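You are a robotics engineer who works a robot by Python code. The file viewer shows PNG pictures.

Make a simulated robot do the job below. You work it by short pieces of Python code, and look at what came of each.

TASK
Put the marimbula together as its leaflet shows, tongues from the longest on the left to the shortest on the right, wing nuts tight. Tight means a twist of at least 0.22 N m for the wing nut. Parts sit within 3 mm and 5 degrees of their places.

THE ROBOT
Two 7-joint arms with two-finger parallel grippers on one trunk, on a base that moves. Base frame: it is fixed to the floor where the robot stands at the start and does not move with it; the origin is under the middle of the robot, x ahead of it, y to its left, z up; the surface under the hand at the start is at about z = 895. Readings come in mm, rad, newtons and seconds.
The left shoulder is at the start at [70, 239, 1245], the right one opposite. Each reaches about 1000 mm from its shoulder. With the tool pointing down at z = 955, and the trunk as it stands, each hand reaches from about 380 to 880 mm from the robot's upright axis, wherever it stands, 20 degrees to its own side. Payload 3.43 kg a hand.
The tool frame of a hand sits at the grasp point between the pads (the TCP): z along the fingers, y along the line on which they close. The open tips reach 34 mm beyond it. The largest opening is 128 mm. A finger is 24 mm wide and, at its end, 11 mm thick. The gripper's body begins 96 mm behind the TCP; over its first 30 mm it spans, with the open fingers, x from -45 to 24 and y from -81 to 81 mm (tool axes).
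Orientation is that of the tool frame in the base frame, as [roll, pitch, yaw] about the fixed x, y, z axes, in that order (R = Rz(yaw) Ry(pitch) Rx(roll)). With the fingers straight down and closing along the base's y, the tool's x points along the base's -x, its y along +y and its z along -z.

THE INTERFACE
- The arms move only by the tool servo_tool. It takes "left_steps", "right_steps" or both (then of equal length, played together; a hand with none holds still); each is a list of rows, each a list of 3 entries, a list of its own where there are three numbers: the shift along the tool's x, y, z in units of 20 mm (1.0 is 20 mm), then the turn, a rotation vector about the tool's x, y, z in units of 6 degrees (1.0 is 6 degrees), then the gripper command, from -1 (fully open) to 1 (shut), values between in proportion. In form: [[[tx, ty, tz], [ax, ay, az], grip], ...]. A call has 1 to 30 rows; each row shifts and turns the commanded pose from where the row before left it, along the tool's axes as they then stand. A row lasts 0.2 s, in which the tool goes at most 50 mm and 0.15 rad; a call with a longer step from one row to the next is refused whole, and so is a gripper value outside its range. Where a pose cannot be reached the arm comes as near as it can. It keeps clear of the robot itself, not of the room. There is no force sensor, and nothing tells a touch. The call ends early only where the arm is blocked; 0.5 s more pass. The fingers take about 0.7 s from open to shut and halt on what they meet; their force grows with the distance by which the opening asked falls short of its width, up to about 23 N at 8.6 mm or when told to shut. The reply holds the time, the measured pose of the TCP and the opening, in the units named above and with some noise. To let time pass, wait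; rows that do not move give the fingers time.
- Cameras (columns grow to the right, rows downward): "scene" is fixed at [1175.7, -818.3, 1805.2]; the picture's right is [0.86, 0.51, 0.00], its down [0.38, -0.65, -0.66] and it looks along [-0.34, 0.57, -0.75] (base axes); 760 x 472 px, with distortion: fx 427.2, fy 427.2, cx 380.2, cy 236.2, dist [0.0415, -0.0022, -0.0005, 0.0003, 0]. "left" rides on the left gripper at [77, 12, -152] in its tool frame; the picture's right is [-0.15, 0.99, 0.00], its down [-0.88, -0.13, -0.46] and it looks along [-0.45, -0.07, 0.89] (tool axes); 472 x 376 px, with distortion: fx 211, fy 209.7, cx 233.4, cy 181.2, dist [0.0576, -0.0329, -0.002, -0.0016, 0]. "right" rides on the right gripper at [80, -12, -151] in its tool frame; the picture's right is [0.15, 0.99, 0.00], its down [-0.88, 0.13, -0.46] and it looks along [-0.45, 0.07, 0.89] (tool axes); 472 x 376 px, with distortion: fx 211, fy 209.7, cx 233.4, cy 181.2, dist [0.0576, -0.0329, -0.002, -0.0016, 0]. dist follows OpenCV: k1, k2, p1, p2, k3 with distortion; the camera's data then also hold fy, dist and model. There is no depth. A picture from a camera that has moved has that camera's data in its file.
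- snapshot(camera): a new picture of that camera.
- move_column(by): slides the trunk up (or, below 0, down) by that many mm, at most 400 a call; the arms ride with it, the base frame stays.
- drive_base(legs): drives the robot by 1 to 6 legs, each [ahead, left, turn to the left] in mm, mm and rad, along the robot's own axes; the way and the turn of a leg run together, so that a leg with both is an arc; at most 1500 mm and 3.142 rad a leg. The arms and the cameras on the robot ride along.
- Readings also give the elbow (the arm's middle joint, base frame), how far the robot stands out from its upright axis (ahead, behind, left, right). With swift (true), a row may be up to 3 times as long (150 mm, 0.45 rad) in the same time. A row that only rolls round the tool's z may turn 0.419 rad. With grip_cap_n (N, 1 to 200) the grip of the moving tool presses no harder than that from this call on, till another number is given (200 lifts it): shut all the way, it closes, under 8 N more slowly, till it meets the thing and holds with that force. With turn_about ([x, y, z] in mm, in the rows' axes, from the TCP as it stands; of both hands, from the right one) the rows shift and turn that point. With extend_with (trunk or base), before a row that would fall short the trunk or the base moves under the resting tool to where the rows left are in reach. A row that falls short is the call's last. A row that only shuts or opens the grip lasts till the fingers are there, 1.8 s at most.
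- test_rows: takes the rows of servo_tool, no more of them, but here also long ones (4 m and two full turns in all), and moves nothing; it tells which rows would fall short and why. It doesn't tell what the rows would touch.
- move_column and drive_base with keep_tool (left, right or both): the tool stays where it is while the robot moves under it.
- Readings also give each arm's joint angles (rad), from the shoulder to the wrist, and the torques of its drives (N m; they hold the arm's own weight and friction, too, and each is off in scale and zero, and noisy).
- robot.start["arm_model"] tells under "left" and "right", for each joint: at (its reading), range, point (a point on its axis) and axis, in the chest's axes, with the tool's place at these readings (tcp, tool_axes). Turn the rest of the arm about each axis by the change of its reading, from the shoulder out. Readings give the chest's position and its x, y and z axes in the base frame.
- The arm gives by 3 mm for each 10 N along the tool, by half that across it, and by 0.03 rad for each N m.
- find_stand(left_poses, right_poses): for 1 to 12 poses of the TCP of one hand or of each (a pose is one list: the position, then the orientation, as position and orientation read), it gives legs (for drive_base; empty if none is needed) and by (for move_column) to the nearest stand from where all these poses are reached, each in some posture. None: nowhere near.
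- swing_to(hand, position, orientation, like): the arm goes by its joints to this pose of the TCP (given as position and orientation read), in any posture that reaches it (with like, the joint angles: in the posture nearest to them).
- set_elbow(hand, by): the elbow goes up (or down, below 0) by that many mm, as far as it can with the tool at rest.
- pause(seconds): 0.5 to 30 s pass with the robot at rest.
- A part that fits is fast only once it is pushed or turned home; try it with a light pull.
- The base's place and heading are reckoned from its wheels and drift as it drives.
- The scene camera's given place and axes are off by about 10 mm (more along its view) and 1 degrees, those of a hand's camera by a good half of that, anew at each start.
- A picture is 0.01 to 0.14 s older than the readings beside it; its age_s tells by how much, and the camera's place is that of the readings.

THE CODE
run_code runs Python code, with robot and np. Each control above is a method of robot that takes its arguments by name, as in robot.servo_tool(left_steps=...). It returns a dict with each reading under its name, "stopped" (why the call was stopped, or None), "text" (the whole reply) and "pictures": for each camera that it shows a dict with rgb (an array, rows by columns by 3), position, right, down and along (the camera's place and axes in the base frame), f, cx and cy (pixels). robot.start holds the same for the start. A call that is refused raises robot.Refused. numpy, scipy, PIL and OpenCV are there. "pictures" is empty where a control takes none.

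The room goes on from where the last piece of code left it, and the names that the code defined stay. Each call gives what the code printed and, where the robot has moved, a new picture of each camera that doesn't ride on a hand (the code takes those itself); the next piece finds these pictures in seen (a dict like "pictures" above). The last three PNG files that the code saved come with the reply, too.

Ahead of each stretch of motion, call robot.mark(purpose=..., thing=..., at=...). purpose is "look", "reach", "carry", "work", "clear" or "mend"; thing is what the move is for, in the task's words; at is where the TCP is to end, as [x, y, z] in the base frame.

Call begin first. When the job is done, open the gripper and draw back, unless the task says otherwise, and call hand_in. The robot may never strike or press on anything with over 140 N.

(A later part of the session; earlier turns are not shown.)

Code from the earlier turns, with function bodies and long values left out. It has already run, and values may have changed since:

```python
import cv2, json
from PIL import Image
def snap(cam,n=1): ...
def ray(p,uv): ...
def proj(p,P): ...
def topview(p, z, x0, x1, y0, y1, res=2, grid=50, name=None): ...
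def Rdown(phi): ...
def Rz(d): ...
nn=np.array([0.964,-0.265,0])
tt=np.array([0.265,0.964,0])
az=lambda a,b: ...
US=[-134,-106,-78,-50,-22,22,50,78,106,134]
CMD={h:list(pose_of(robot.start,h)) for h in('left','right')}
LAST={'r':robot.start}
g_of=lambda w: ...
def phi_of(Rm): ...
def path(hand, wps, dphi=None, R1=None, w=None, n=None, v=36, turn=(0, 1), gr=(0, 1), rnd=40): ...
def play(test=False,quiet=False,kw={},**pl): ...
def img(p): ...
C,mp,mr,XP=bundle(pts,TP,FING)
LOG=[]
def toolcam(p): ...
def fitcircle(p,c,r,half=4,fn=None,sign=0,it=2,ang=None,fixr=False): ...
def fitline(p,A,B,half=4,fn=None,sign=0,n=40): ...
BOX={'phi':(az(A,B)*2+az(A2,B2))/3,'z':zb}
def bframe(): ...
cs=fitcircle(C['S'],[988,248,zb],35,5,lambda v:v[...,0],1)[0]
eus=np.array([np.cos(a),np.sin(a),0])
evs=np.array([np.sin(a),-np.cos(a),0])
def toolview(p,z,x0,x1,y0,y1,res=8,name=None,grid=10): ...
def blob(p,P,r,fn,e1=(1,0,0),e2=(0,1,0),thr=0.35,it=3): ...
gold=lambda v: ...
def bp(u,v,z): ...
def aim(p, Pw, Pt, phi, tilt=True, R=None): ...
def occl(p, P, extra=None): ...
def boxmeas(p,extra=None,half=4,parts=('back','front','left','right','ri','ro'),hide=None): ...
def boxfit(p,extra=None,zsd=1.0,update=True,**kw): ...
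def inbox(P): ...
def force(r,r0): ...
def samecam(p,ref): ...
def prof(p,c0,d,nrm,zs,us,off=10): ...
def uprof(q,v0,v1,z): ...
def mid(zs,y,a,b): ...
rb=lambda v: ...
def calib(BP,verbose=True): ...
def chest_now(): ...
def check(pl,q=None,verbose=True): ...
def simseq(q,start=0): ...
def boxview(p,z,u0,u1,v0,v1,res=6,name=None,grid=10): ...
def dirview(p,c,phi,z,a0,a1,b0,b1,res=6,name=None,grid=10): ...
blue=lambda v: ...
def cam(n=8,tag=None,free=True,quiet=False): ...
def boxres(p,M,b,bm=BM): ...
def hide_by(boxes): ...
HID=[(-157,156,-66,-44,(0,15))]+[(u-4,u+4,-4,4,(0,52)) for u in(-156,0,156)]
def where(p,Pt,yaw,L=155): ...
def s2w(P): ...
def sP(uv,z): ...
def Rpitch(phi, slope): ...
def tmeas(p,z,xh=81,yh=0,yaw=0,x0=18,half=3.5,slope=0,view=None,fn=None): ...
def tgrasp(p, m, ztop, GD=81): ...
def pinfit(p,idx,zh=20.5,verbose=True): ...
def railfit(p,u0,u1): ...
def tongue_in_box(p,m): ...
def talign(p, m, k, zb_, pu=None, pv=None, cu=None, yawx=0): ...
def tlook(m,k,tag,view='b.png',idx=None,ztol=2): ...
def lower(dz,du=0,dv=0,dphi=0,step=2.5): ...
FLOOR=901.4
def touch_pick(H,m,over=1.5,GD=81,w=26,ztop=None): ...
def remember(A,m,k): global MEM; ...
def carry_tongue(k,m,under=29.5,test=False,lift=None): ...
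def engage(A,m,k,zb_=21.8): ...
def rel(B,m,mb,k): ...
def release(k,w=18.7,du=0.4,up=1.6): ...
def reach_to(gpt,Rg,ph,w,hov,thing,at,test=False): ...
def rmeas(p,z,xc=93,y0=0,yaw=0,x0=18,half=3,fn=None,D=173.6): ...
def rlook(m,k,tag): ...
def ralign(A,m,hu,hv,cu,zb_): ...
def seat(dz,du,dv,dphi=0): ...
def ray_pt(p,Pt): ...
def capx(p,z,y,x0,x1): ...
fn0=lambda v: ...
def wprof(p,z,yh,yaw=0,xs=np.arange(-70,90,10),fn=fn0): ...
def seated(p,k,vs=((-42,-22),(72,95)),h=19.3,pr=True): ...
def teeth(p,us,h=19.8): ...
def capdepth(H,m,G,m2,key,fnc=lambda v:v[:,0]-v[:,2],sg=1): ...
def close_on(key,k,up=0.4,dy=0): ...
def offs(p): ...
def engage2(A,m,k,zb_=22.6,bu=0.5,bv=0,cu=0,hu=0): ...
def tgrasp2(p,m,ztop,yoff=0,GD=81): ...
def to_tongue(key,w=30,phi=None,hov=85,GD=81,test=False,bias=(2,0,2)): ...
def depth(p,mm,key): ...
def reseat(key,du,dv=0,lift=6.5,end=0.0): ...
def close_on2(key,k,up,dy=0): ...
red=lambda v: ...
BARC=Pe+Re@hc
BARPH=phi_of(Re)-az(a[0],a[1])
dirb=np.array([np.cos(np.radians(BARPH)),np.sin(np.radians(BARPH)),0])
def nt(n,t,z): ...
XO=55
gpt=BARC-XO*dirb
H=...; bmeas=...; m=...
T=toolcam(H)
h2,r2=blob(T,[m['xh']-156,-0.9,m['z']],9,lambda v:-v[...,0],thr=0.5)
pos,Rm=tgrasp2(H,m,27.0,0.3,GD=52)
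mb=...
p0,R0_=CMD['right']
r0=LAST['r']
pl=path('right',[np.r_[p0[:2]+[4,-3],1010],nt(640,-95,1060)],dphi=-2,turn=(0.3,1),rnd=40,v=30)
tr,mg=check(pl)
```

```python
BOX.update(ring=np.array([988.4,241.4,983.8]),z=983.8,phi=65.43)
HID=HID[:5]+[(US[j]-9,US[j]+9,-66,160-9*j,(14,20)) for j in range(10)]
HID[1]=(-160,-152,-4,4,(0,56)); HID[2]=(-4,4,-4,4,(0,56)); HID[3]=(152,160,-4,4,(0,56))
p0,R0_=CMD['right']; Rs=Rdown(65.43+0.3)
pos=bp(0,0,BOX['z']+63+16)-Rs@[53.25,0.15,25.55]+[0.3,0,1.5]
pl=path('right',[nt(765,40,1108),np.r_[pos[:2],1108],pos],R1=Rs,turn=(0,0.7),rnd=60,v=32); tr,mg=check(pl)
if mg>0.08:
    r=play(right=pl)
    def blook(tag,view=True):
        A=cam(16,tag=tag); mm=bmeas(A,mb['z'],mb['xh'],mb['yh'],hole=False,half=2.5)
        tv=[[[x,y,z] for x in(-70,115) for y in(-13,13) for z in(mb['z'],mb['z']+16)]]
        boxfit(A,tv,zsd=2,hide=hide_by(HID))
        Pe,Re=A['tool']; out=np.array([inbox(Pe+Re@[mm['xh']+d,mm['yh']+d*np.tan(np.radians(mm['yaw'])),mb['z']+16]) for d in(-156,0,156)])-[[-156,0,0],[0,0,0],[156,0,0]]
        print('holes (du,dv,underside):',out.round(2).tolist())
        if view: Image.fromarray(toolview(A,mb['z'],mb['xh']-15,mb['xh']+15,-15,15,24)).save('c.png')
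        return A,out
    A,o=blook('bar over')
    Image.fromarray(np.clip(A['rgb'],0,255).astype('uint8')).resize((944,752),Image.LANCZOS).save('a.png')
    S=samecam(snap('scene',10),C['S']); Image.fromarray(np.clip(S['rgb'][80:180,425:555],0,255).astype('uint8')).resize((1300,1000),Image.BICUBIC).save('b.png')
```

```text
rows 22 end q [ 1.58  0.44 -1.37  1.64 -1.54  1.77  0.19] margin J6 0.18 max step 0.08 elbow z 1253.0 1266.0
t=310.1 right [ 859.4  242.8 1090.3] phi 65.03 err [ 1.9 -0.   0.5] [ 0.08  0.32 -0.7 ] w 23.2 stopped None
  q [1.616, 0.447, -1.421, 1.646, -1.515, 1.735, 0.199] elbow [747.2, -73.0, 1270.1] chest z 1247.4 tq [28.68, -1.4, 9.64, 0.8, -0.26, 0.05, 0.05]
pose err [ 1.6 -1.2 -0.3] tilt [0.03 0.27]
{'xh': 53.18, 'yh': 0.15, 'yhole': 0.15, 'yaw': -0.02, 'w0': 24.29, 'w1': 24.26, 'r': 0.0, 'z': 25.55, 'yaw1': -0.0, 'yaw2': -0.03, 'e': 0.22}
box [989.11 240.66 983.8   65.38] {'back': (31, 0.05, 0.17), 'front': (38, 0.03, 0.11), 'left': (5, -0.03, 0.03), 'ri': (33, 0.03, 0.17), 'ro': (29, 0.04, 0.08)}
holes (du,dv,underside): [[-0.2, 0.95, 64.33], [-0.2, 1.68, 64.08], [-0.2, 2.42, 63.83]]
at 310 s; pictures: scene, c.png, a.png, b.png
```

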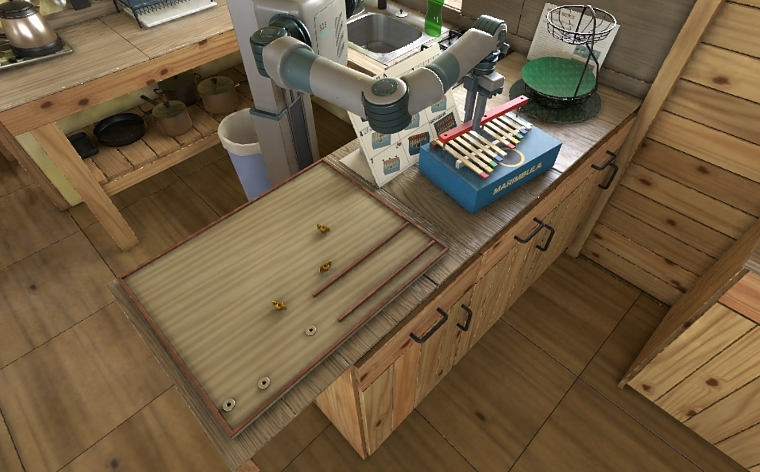

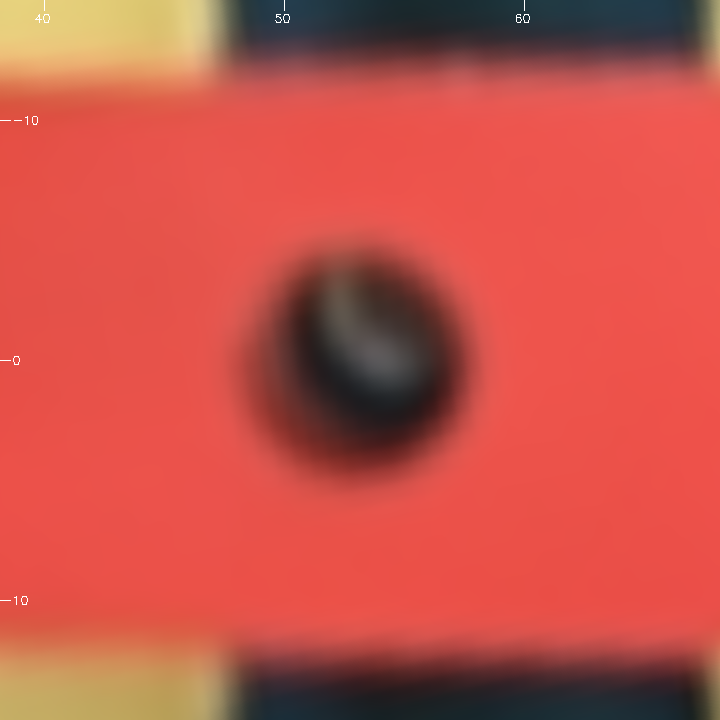

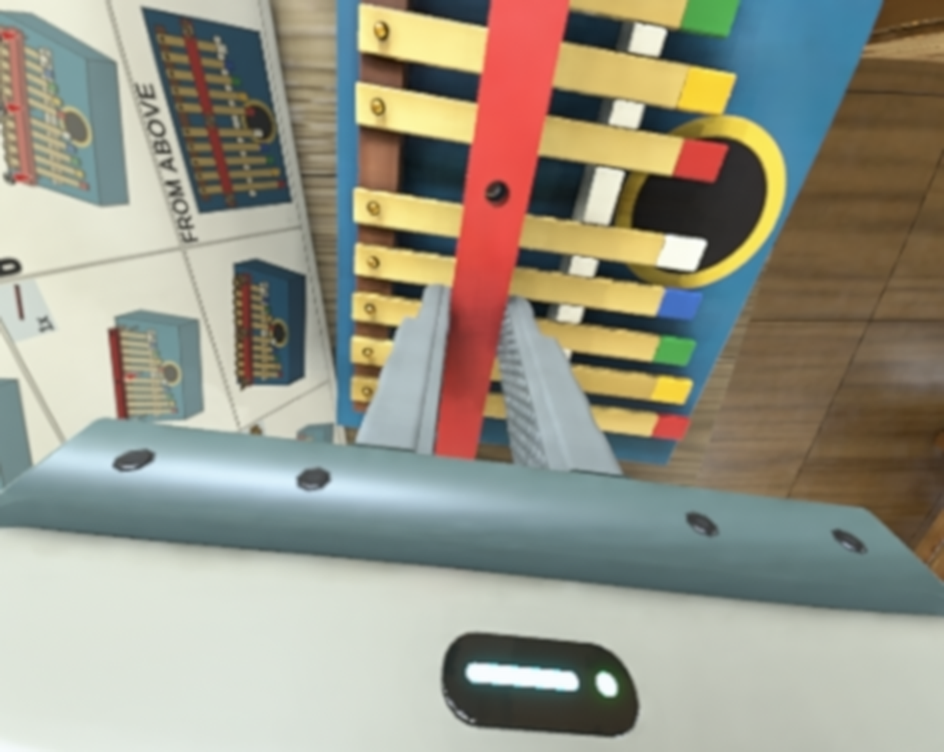

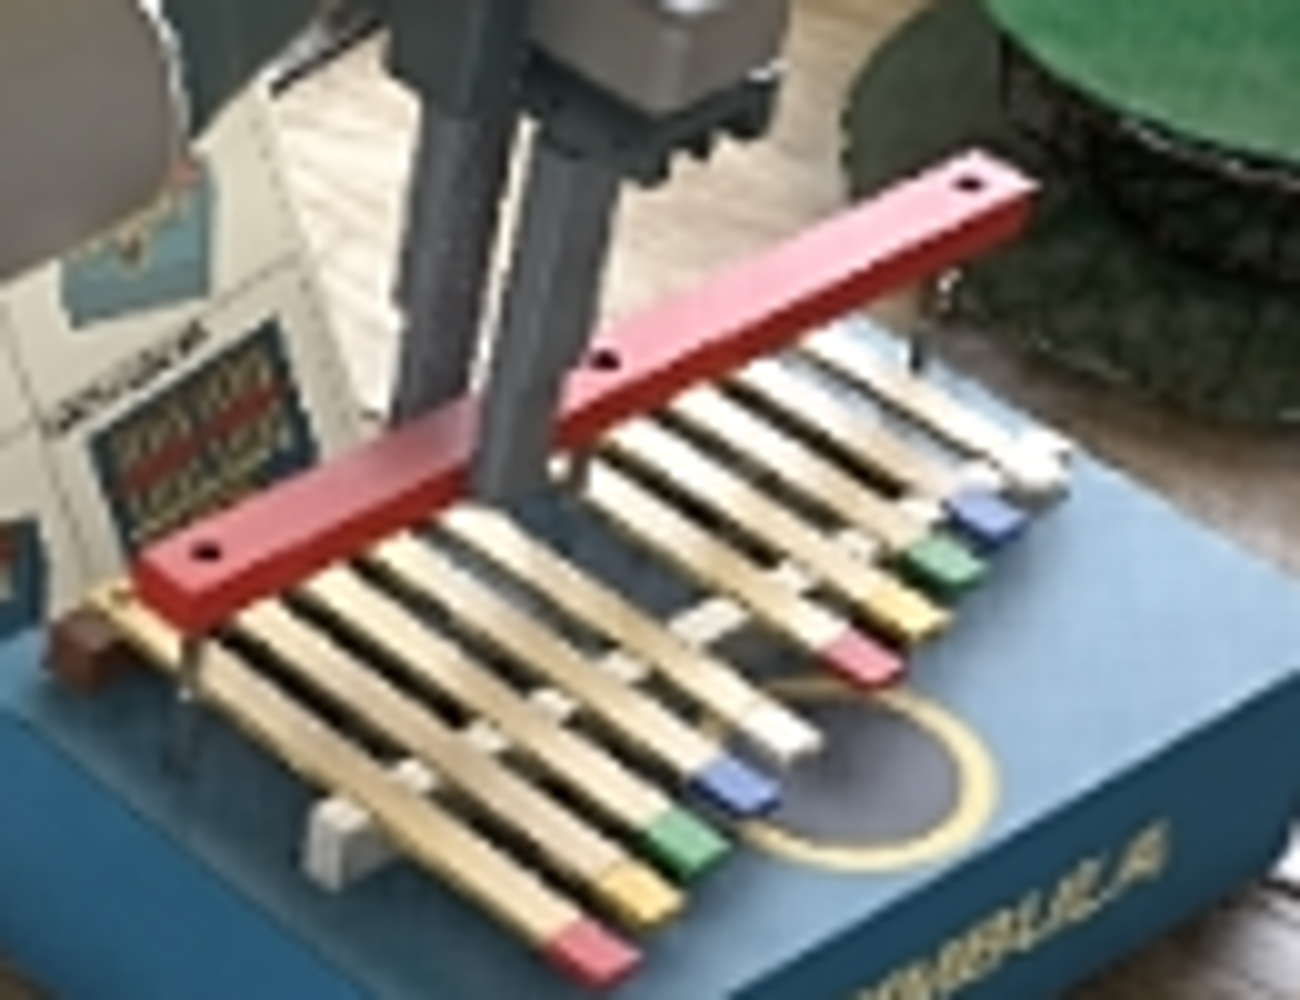

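```python
print(cs,eus,evs)
def scene_holes(S,guess):
    out=[]
    for g in guess:
        x0,y0=int(round(g[0])),int(round(g[1])); w=S['rgb'][y0-2:y0+3,x0-3:x0+4,0].astype(float); d=np.clip(np.median(w)-w-8,0,None); Y,X=np.mgrid[y0-2:y0+3,x0-3:x0+4]
        out.append([(d*X).sum()/d.sum(),(d*Y).sum()/d.sum()])
    return np.array(out)
uv=scene_holes(S,[(445.1,134.7),(485,115.3),(521.3,97.9)]); print(uv)
for q,dv in zip(uv,o[:,1]):
    d=ray(S,q)[0]; P0=np.array(S['position']); c0=np.array(cs)-120*np.array(evs)
    t=(dv-(P0-c0)@evs)/(d@evs); X=P0+t*d-c0; print('u %.1f h %.1f'%(X@eus,X[2]))
```

```text
[986.88  250.444 985.5  ] [0.405 0.914 0.   ] [ 0.914 -0.405  0.   ]
[[445.126 134.698]
 [483.537 114.821]
 [520.869  97.49 ]]
u -157.7 h 78.4
u -8.2 h 83.6
u 151.3 h 81.0
at 310 s; pictures: none, as the robot has not moved
```

```python
lower(5.0,du=0.5,dv=-0.7,dphi=0.3)
A,o=blook('bar above')
```

```text
t=311.3 right [ 857.   243.5 1083.5] phi 65.78 err [-0.1 -0.1 -1.3] [-0.1   0.33 -0.25] w 23.2 stopped None
  q [1.609, 0.445, -1.426, 1.648, -1.52, 1.73, 0.194] elbow [747.0, -73.6, 1268.8] chest z 1247.4 tq [28.09, -0.74, 9.32, 1.84, -0.09, 0.16, -0.08]
F [2.6 1.4 0.2]
pose err [-0.3 -0.5 -1.8] tilt [-0.12  0.38]
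{'xh': 53.18, 'yh': 0.18, 'yhole': 0.18, 'yaw': -0.04, 'w0': 24.46, 'w1': 24.21, 'r': 0.0, 'z': 25.55, 'yaw1': 0.05, 'yaw2': -0.13, 'e': 0.24}
box [987.77 240.48 982.88  65.47] {'back': (31, 0.04, 0.11), 'front': (37, 0.04, 0.1), 'ri': (33, 0.04, 0.12), 'ro': (28, -0.06, 0.08)}
holes (du,dv,underside): [[0.98, 0.29, 59.12], [0.97, -0.44, 58.4], [0.97, -1.16, 57.68]]
at 311 s; pictures: scene, c.png
```

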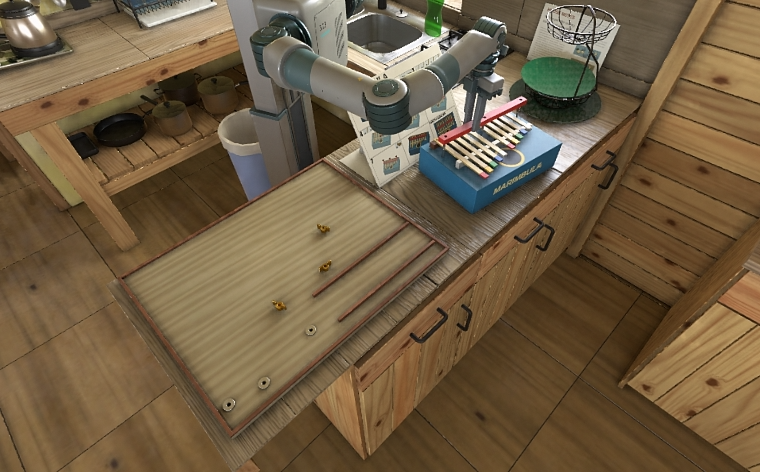

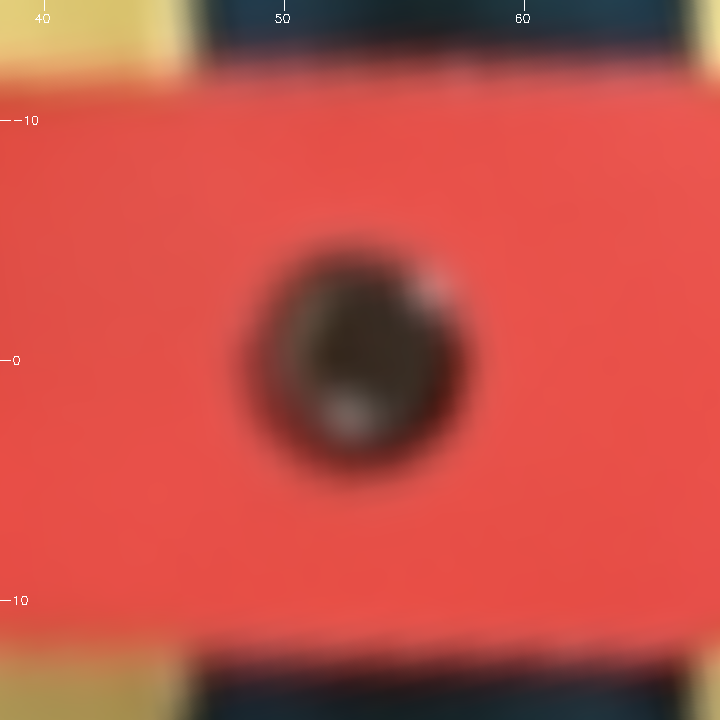

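```python
lower(1.0,du=-0.7,dv=0.3,dphi=-0.25)
A,o=blook('bar above')
```

```text
t=312.1 right [ 857.7  242.2 1082.2] phi 65.55 err [ 0.6 -0.6 -1.6] [-0.15  0.36 -0.23] w 23.2 stopped None
  q [1.607, 0.447, -1.426, 1.648, -1.522, 1.73, 0.19] elbow [746.1, -76.3, 1267.3] chest z 1247.4 tq [28.52, -1.61, 9.82, 1.55, -0.21, 0.07, -0.06]
F [-1.1 -1.5 -0.5]
pose err [ 0.3 -0.8 -1.7] tilt [-0.15  0.36]
{'xh': 53.18, 'yh': 0.19, 'yhole': 0.19, 'yaw': -0.02, 'w0': 24.42, 'w1': 24.26, 'r': 0.0, 'z': 25.55, 'yaw1': 0.04, 'yaw2': -0.07, 'e': 0.22}
box [987.96 240.39 983.34  65.42] {'back': (30, 0.01, 0.14), 'front': (36, 0.04, 0.1), 'ri': (34, 0.07, 0.17), 'ro': (29, -0.05, 0.12)}
holes (du,dv,underside): [[0.11, 1.08, 57.81], [0.11, 0.45, 57.02], [0.11, -0.18, 56.24]]
at 312 s; pictures: scene, c.png
```

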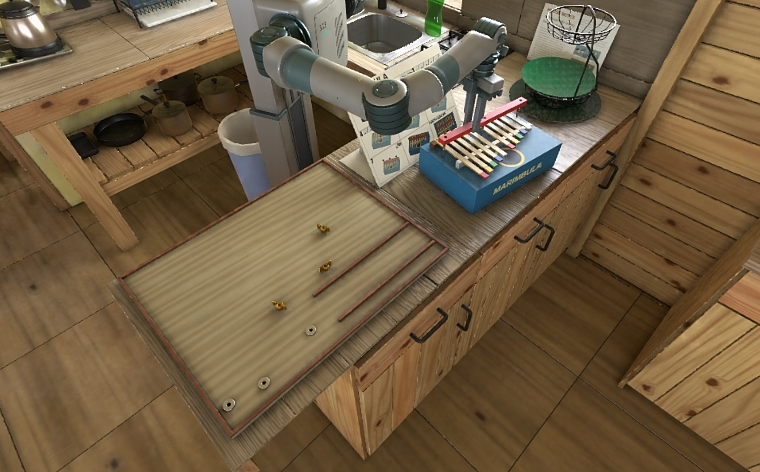

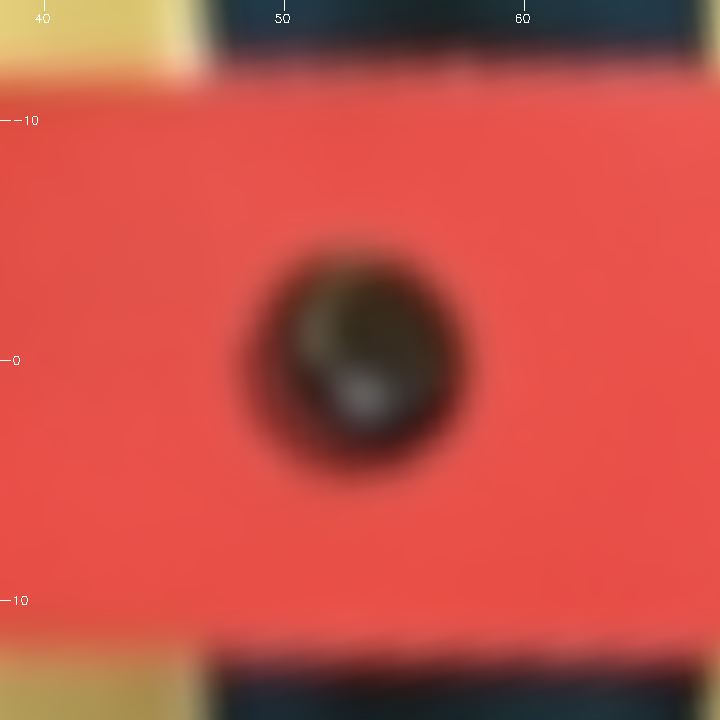

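```python
rB=LAST['r']
seat(6.0,0.0,-0.35,dphi=-0.1)
A,o=blook('bar entered')
```

```text
t=313.8 right [ 857.8  241.5 1077.2] phi 65.32 err [ 1.  -1.4 -0.6] [ 0.18  0.4  -0.36] w 23.2 stopped None
  q [1.597, 0.452, -1.426, 1.656, -1.529, 1.719, 0.201] elbow [744.6, -80.5, 1265.6] chest z 1247.4 tq [27.74, -1.15, 9.5, 1.09, -0.17, 0.06, 0.04]
F [-0.8  0.5  1.4]
pose err [ 0.7 -1.9 -1. ] tilt [0.2  0.38]
{'xh': 53.18, 'yh': 0.17, 'yhole': 0.17, 'yaw': 0.01, 'w0': 24.46, 'w1': 24.34, 'r': 0.0, 'z': 25.55, 'yaw1': 0.05, 'yaw2': -0.03, 'e': 0.24}
box [988.91 240.37 983.33  65.52] {'back': (29, -0.02, 0.15), 'front': (36, 0.02, 0.13), 'ri': (33, 0.05, 0.1), 'ro': (28, -0.02, 0.11)}
holes (du,dv,underside): [[-0.61, -0.69, 51.94], [-0.62, 0.2, 52.01], [-0.62, 1.08, 52.09]]
at 314 s; pictures: scene, c.png
```

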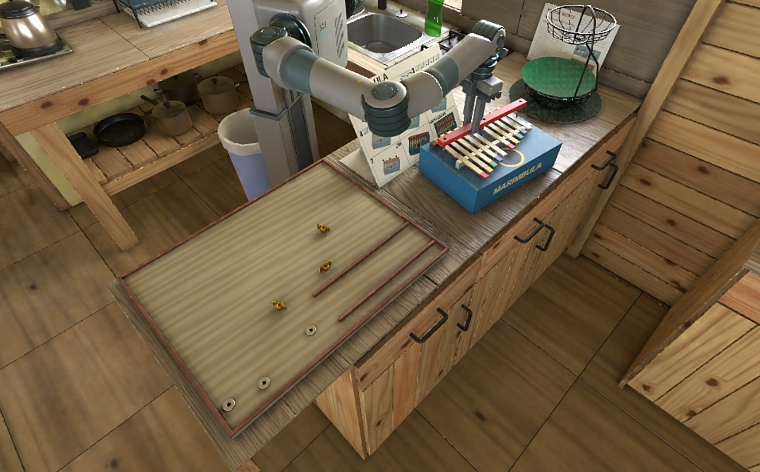

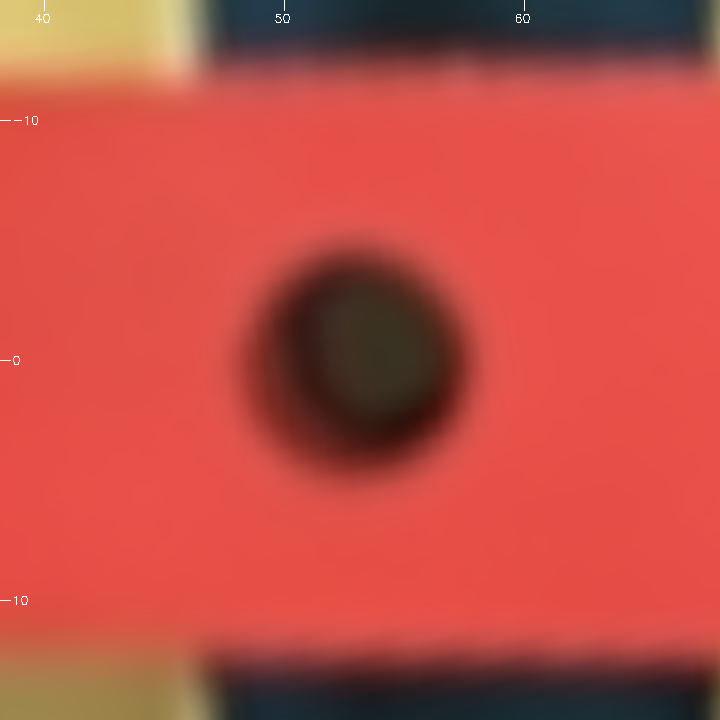

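```python
def bar_scene(o,g=None):
    S=samecam(snap('scene',16),C['S']); c0=np.array(cs)-120*np.array(evs); res=[]
    for j,(u0,hb) in zip((0,2),((-157.7,78.4-80.33),(151.3,81.0-79.83))):
        X=c0+(u0+0.2+o[j,0])*eus+o[j,1]*evs+[0,0,o[j,2]+16+hb]; g=proj(S,X[None])[0]
        q=scene_holes(S,[g])[0]; q=scene_holes(S,[q])[0]
        dz=proj(S,(X+[0,0,1])[None])[0]-g; res.append(((q-g)@dz/(dz@dz))); print(j,g.round(2),q.round(2),'higher by %.1f'%res[-1])
    Image.fromarray(np.clip(S['rgb'][85:160,430:545],0,255).astype('uint8')).resize((1380,900),Image.BICUBIC).save('b.png'); return S
S2=bar_scene(o)
print(A['r']['right_joint torques'],rB['right_joint torques'])
```

```text
0 [444.19 138.07] [444.34 138.18] higher by -0.3
2 [519.53 100.76] [519.5   98.98] higher by 5.7
[27.74, -1.15, 9.5, 1.09, -0.17, 0.06, 0.04] [28.52, -1.61, 9.82, 1.55, -0.21, 0.07, -0.06]
at 314 s; pictures: b.png
```

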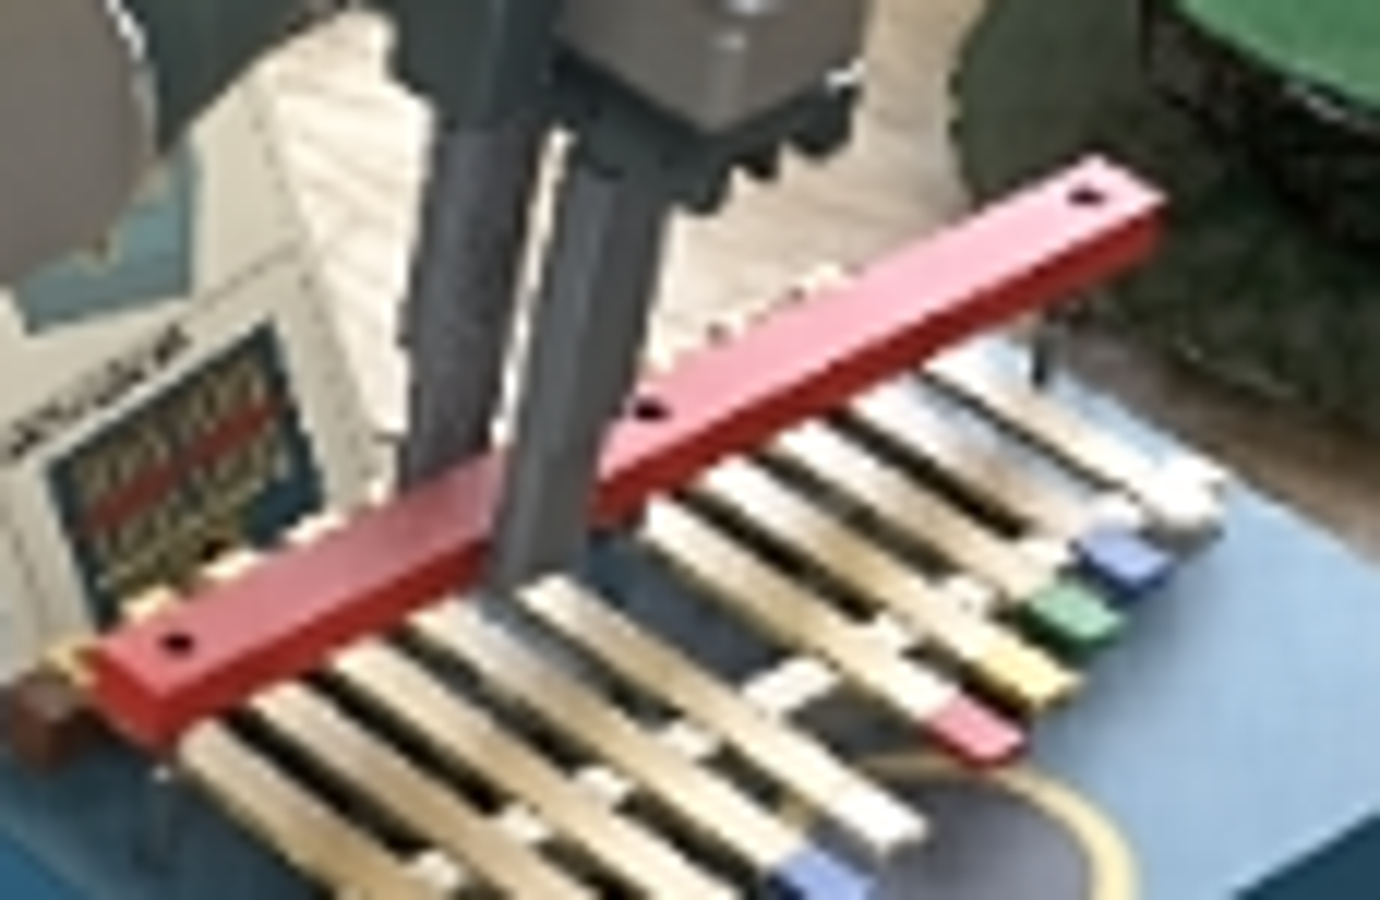

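```python
eu,ev=bframe(); p0,R0_=CMD['right']; p1=p0+0.5*eu
r=play(right=([(p0+0.25*eu,Rz(0.15)@R0_),(p1,Rz(0.33)@R0_),(p1-[0,0,0.5],Rz(0.33)@R0_),(p1-[0,0,1.2],Rz(0.33)@R0_)],[1.]*4)); print('F',force(r,rB))
A,o=blook('bar entered'); S2=bar_scene(o)
```

```text
t=314.9 right [ 857.5  241.6 1074.1] phi 65.72 err [ 0.5 -1.8 -2.5] [ 0.05  0.39 -0.29] w 23.2 stopped None
  q [1.595, 0.45, -1.429, 1.655, -1.531, 1.719, 0.192] elbow [745.2, -77.5, 1262.0] chest z 1247.4 tq [28.05, -0.98, 9.38, 1.14, 0.06, 0.09, -0.12]
F [-0.2  1.   0.9]
pose err [ 0.3 -2.4 -1.8] tilt [0.04 0.42]
{'xh': 53.18, 'yh': 0.19, 'yhole': 0.19, 'yaw': -0.01, 'w0': 24.63, 'w1': 24.26, 'r': 0.0, 'z': 25.55, 'yaw1': 0.12, 'yaw2': -0.14, 'e': 0.24}
box [988.61 239.49 982.71  65.5 ] {'back': (30, 0.05, 0.12), 'front': (35, 0.02, 0.06), 'ri': (32, 0.07, 0.11), 'ro': (29, -0.03, 0.1)}
holes (du,dv,underside): [[-0.02, 0.26, 50.8], [-0.02, -0.37, 50.43], [-0.02, -1.0, 50.07]]
0 [444.52 138.48] [444.61 138.47] higher by 0.0
2 [519.01 100.98] [518.59  99.01] higher by 6.1
at 315 s; pictures: scene, c.png, b.png
```

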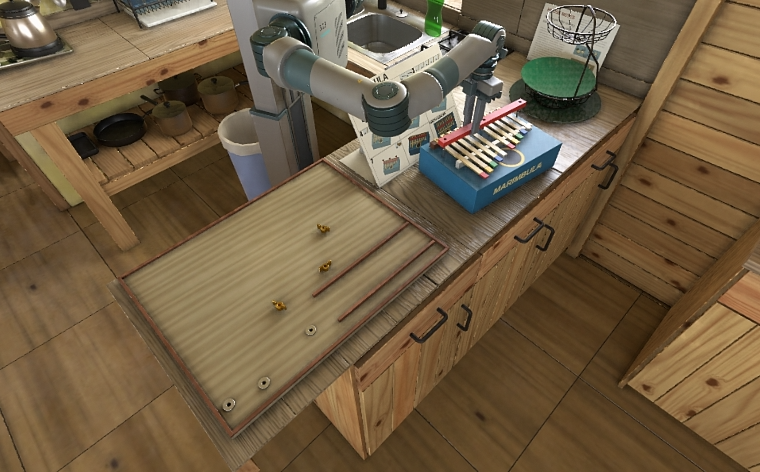

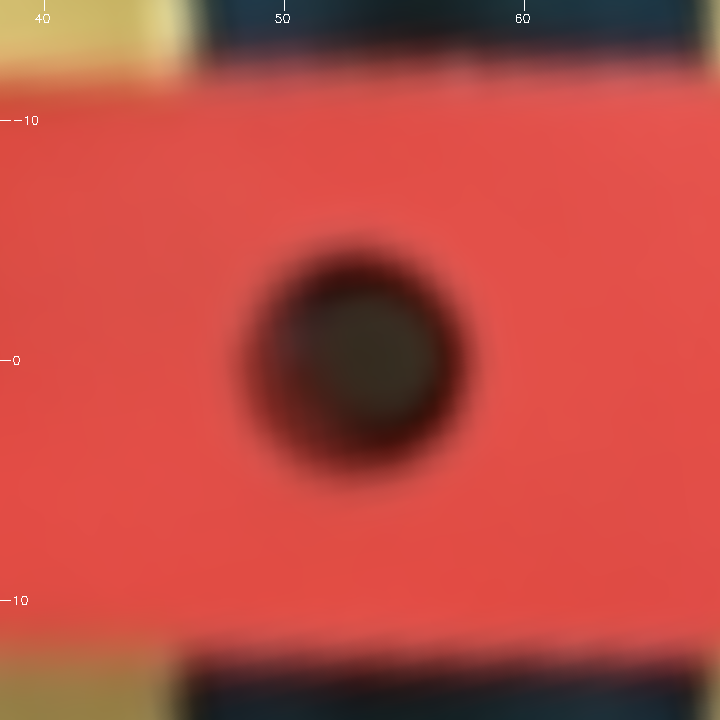

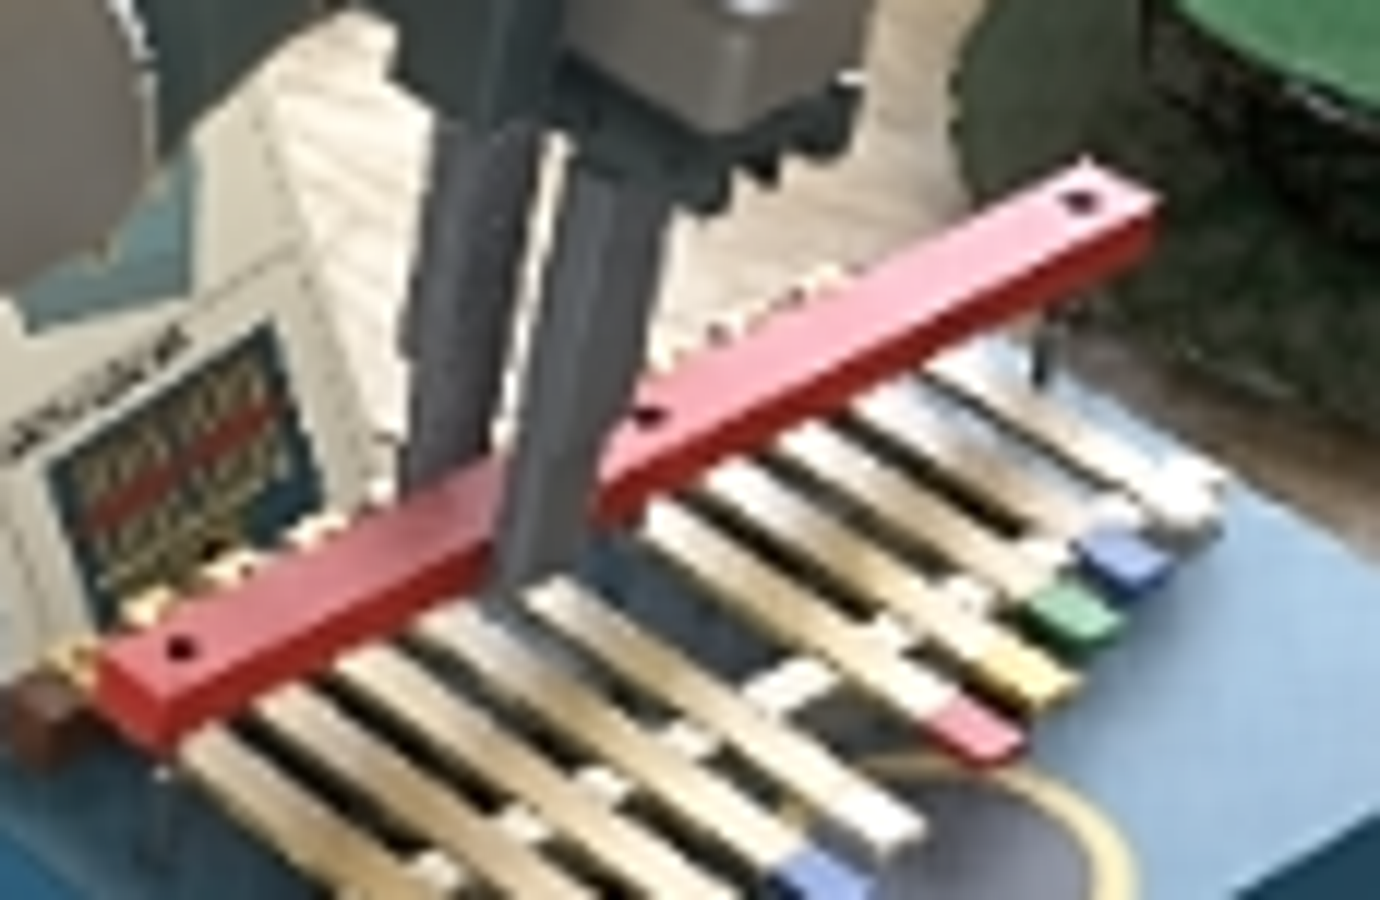

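```python
eu,ev=bframe(); p0,R0_=CMD['right']; R1_=Rz(-0.1)@R0_; p1=p0+0.15*ev
r=play(right=([(p1-[0,0,z],R1_) for z in(2,5,9,12.5,15)],[1.]*5)); print('F',force(r,rB))
A,o=blook('bar half')
S2=samecam(snap('scene',12),C['S']); Image.fromarray(np.clip(S2['rgb'][85:160,430:545],0,255).astype('uint8')).resize((1380,900),Image.BICUBIC).save('b.png')
```

```text
t=316.6 right [ 857.8  244.3 1061. ] phi 65.60 err [ 0.7  1.  -0.6] [ 0.07  0.44 -0.31] w 23.2 stopped None
  q [1.574, 0.45, -1.44, 1.66, -1.55, 1.702, 0.195] elbow [747.7, -76.1, 1253.6] chest z 1247.4 tq [28.99, -1.87, 9.93, 1.19, -0.08, 0.08, -0.12]
F [-0.5 -0.4 -0.5]
pose err [ 0.3  0.  -1.3] tilt [0.09 0.45]
{'xh': 53.18, 'yh': 0.25, 'yhole': 0.25, 'yaw': 0.09, 'w0': 24.82, 'w1': 24.45, 'r': 0.0, 'z': 25.55, 'yaw1': 0.21, 'yaw2': -0.04, 'e': 0.22}
box [988.9  241.06 983.88  65.47] {'back': (29, 0.02, 0.08), 'front': (34, -0.0, 0.09), 'ri': (32, 0.11, 0.08), 'ro': (30, -0.01, 0.12)}
holes (du,dv,underside): [[0.6, -0.72, 35.11], [0.6, -0.75, 34.84], [0.6, -0.77, 34.57]]
at 317 s; pictures: scene, c.png, b.png
```

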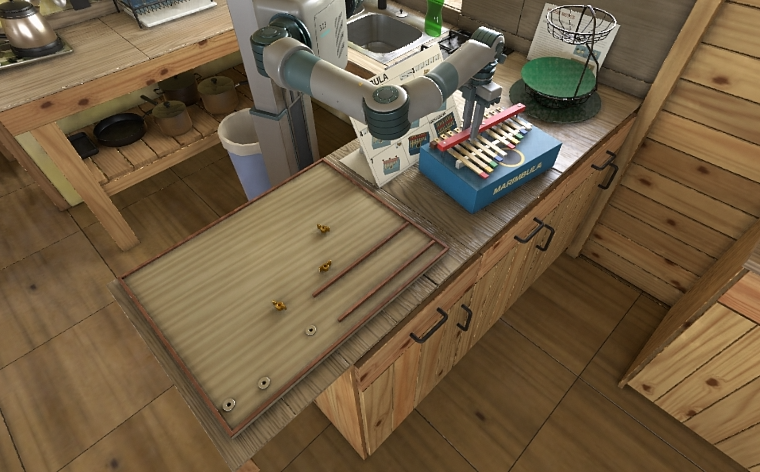

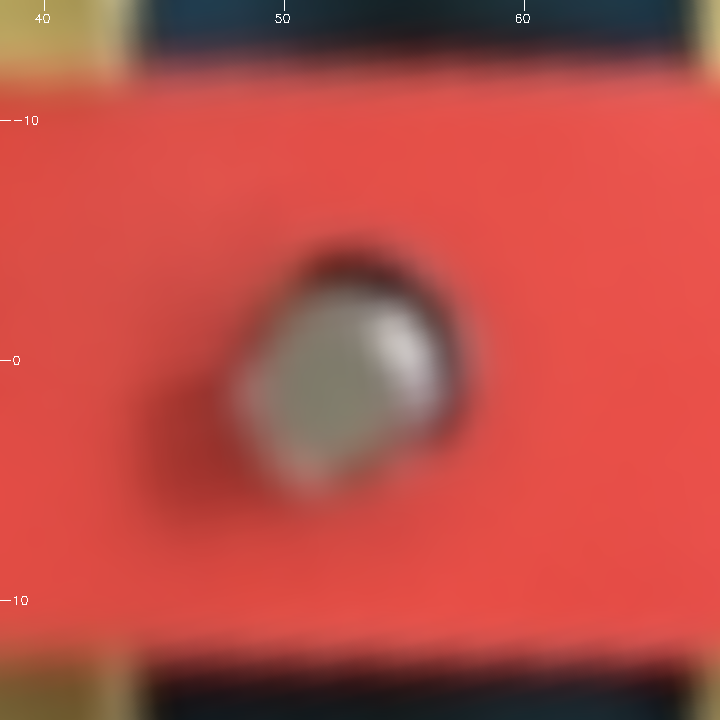

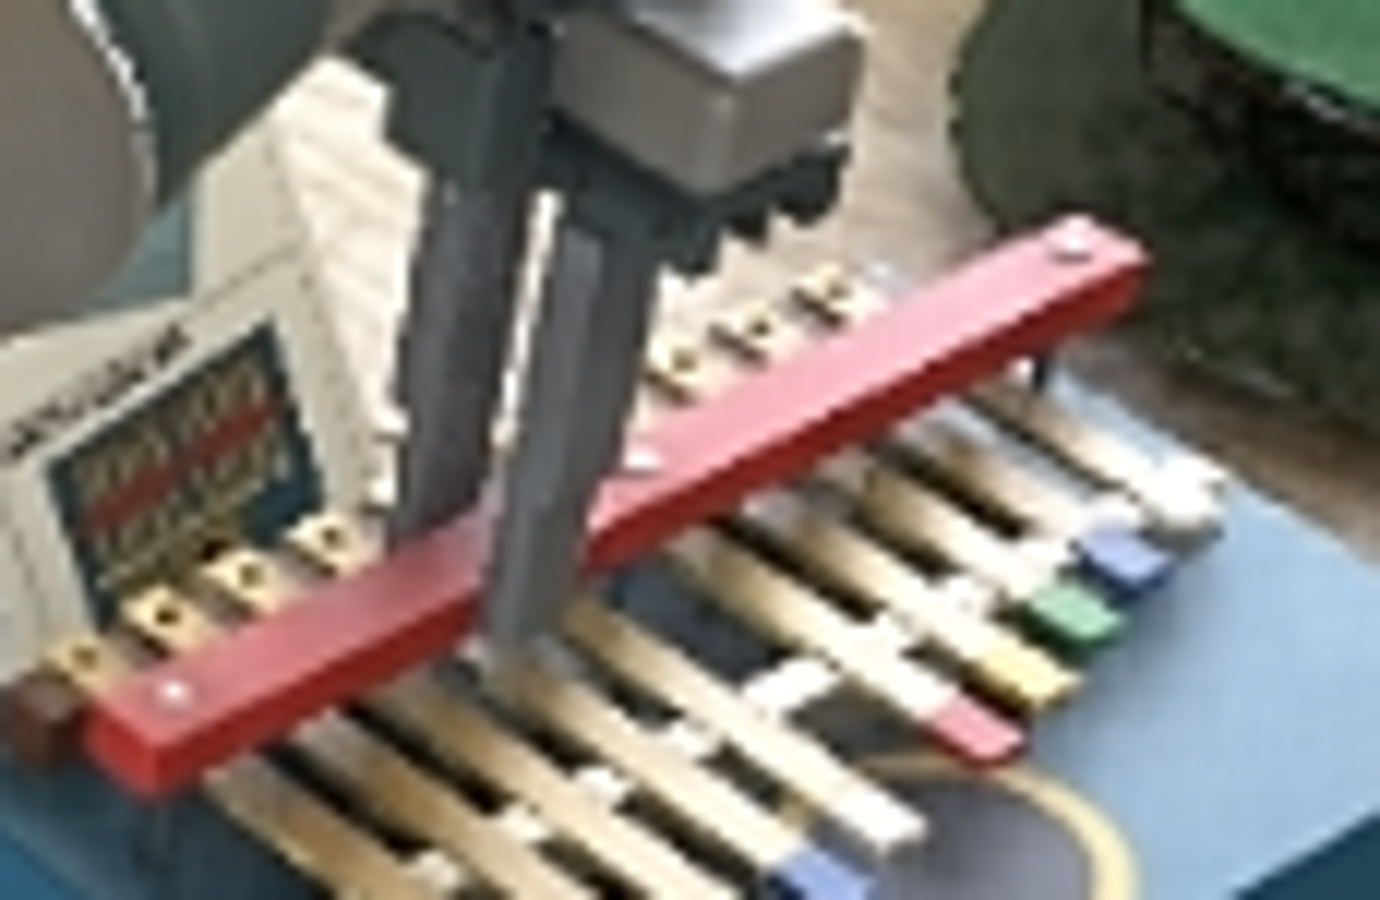

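```python
eu,ev=bframe(); p0,R0_=CMD['right']; p1=p0+0.4*ev-0.3*eu
r=play(right=([(p1-[0,0,z],R0_) for z in(2.5,6.5,10.5,13.5,15,15.9)],[1.]*6)); print('F',force(r,rB))
A,o=blook('bar seated')
S2=samecam(snap('scene',12),C['S']); Image.fromarray(np.clip(S2['rgb'][85:160,430:545],0,255).astype('uint8')).resize((1380,900),Image.BICUBIC).save('b.png')
```

```text
t=318.1 right [ 858.2  243.4 1045.7] phi 65.66 err [ 0.8  0.5 -0. ] [ 0.07  0.44 -0.25] w 23.2 stopped None
  q [1.555, 0.454, -1.449, 1.665, -1.571, 1.684, 0.194] elbow [746.8, -78.3, 1243.7] chest z 1247.5 tq [26.82, -1.54, 8.04, 1.34, -0.39, 0.41, 0.06]
F [-0.2  0.5  3.6]
pose err [-0.2 -0.7  0.1] tilt [0.06 0.43]
{'xh': 53.18, 'yh': 0.25, 'yhole': 0.25, 'yaw': 0.18, 'w0': 25.02, 'w1': 24.47, 'r': 0.0, 'z': 25.55, 'yaw1': 0.37, 'yaw2': -0.02, 'e': 0.22}
box [988.56 240.3  982.97  65.54] {'back': (34, 0.04, 0.15), 'front': (30, -0.02, 0.1), 'ri': (32, 0.1, 0.08), 'ro': (30, -0.04, 0.13)}
holes (du,dv,underside): [[0.36, -0.63, 21.51], [0.36, -0.65, 21.17], [0.36, -0.66, 20.83]]
at 318 s; pictures: scene, c.png, b.png
```

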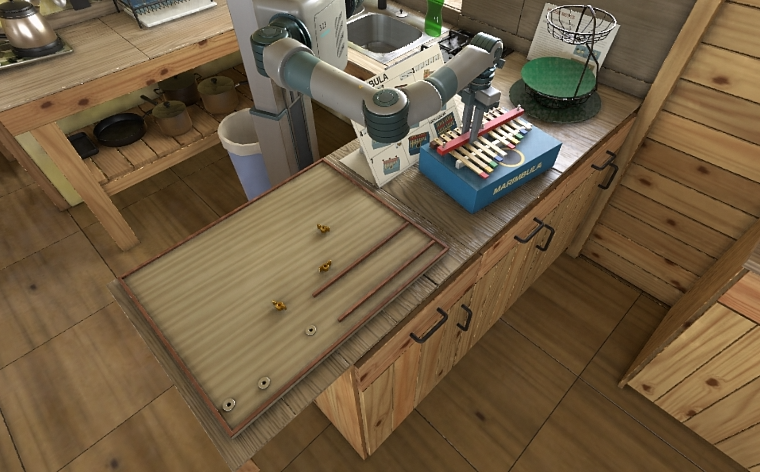

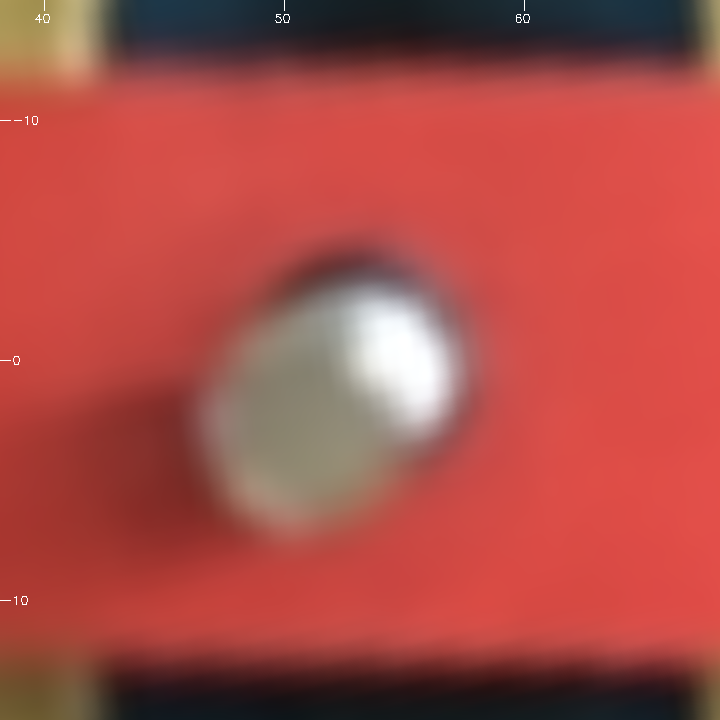

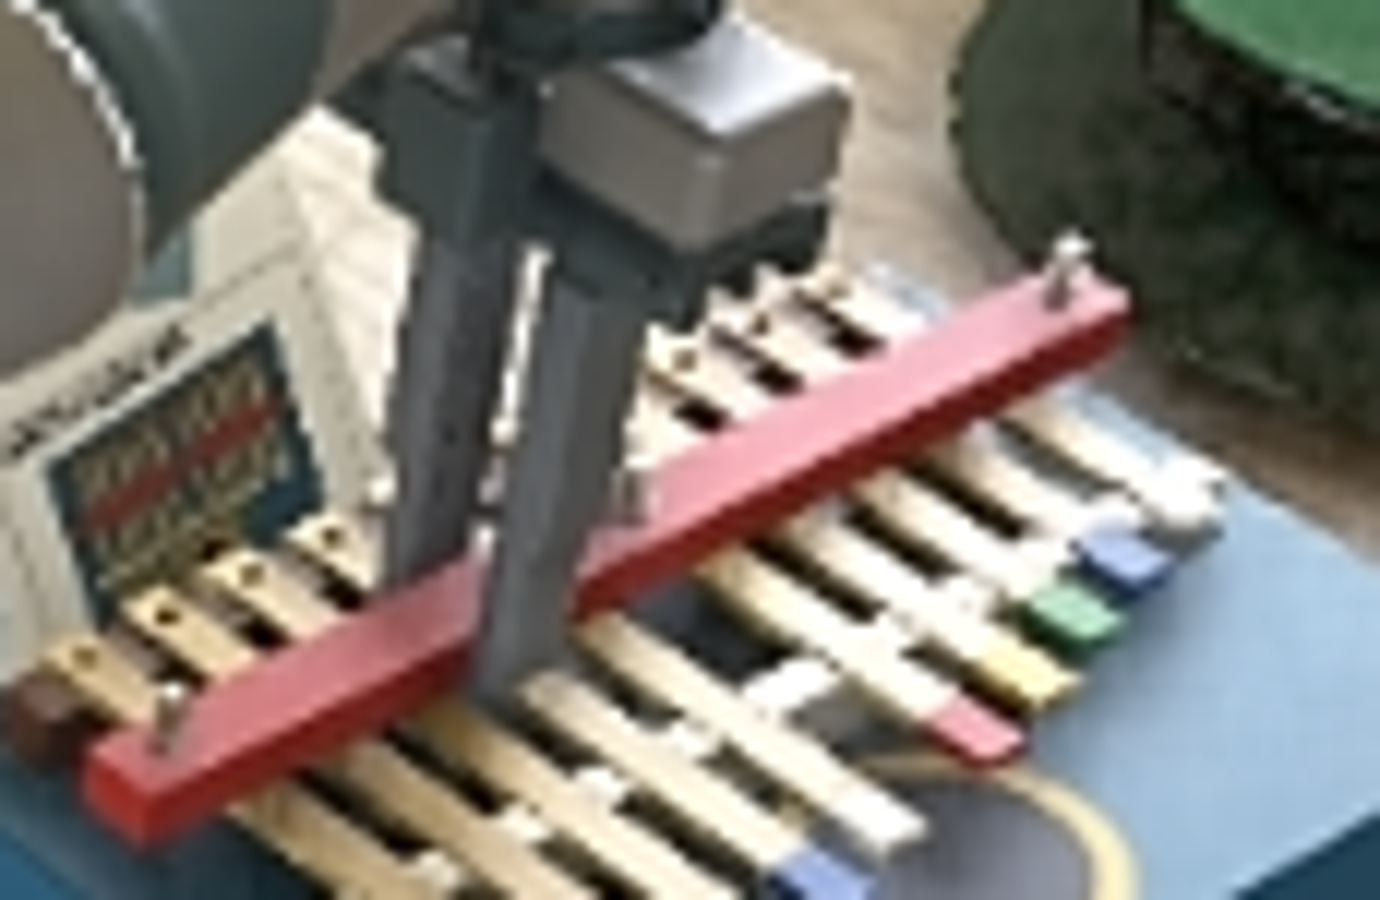

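```python
p0,R0_=CMD['right']; g=g_of(36)
robot.mark(purpose='clear',thing='red bar',at=[float(x) for x in p0+[0,0,30]])
r=play(right=([(p0+[0,0,0.5],R0_),(p0+[0,0,0.5],R0_),(p0+[0,0,5],R0_),(p0+[0,0,16],R0_),(p0+[0,0,28],R0_)],[g]*5))
HID.append((-168,168,-13,13,(19,37)))
Rb=cam(16,tag='bar released'); boxfit(Rb,None,hide=hide_by(HID))
boxview(Rb,BOX['z']+36,-130,60,-75,75,6,'a.png')
print([(i,p['tag']) for i,p in enumerate(LOG) if i>60 and ('hover' in p['tag'] or p['tag']=='pre' or 'gripped' in p['tag'])])
def wview(p,P,z,r=25,s=10):
    return np.asarray(topview(p,z,P[0]-r,P[0]+r,P[1]-r,P[1]+r,s,None))
WA=s2w(np.array([778,-482,905.])); WB=s2w(np.array([765,-633,905.])); WC=s2w(np.array([732,-703,905.])); print(WA,WB,WC)
NU=[s2w(np.array([x,y,915.])) for x,y in((622.5,-209),(704,-316),(674.4,-468))]; print(NU)
```

```text
t=319.9 right [ 858.2  241.5 1072.3] phi 65.66 err [ 0.8 -1.4 -1.4] [-0.01  0.54 -0.25] w 36.2 stopped None
  q [1.59, 0.452, -1.428, 1.655, -1.534, 1.719, 0.19] elbow [746.0, -76.7, 1258.4] chest z 1247.4 tq [28.54, -2.04, 9.41, 1.0, -0.09, 0.25, -0.05]
pose err [ 0.5 -1.6 -1.3] tilt [0.02 0.52]
box [988.86 240.09 983.36  65.47] {'back': (26, 0.01, 0.17), 'front': (34, 0.03, 0.1), 'ri': (32, 0.09, 0.13), 'ro': (27, -0.05, 0.11)}
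[(63, 'W5 hover'), (64, 'pre'), (65, 'W5 gripped'), (71, 'R6 hover'), (72, 'pre'), (73, 'R6 gripped'), (78, 'Y7 hover'), (80, 'pre'), (81, 'pre'), (82, 'Y7 gripped'), (87, 'G8 hover'), (88, 'pre'), (89, 'G8 gripped'), (95, 'B9 hover'), (96, 'pre'), (97, 'B9 gripped'), (103, 'W10 hover'), (104, 'pre'), (105, 'W10 gripped'), (115, 'bar hover'), (117, 'bar gripped')]
[ 770.294 -488.935  904.2  ] [ 755.398 -639.76   904.2  ] [ 721.521 -709.339  904.2  ]
[array([ 618.237, -214.002,  914.2  ]), array([ 698.386, -322.018,  914.2  ]), array([ 666.879, -473.634,  914.2  ])]
at 320 s; pictures: scene, a.png
```

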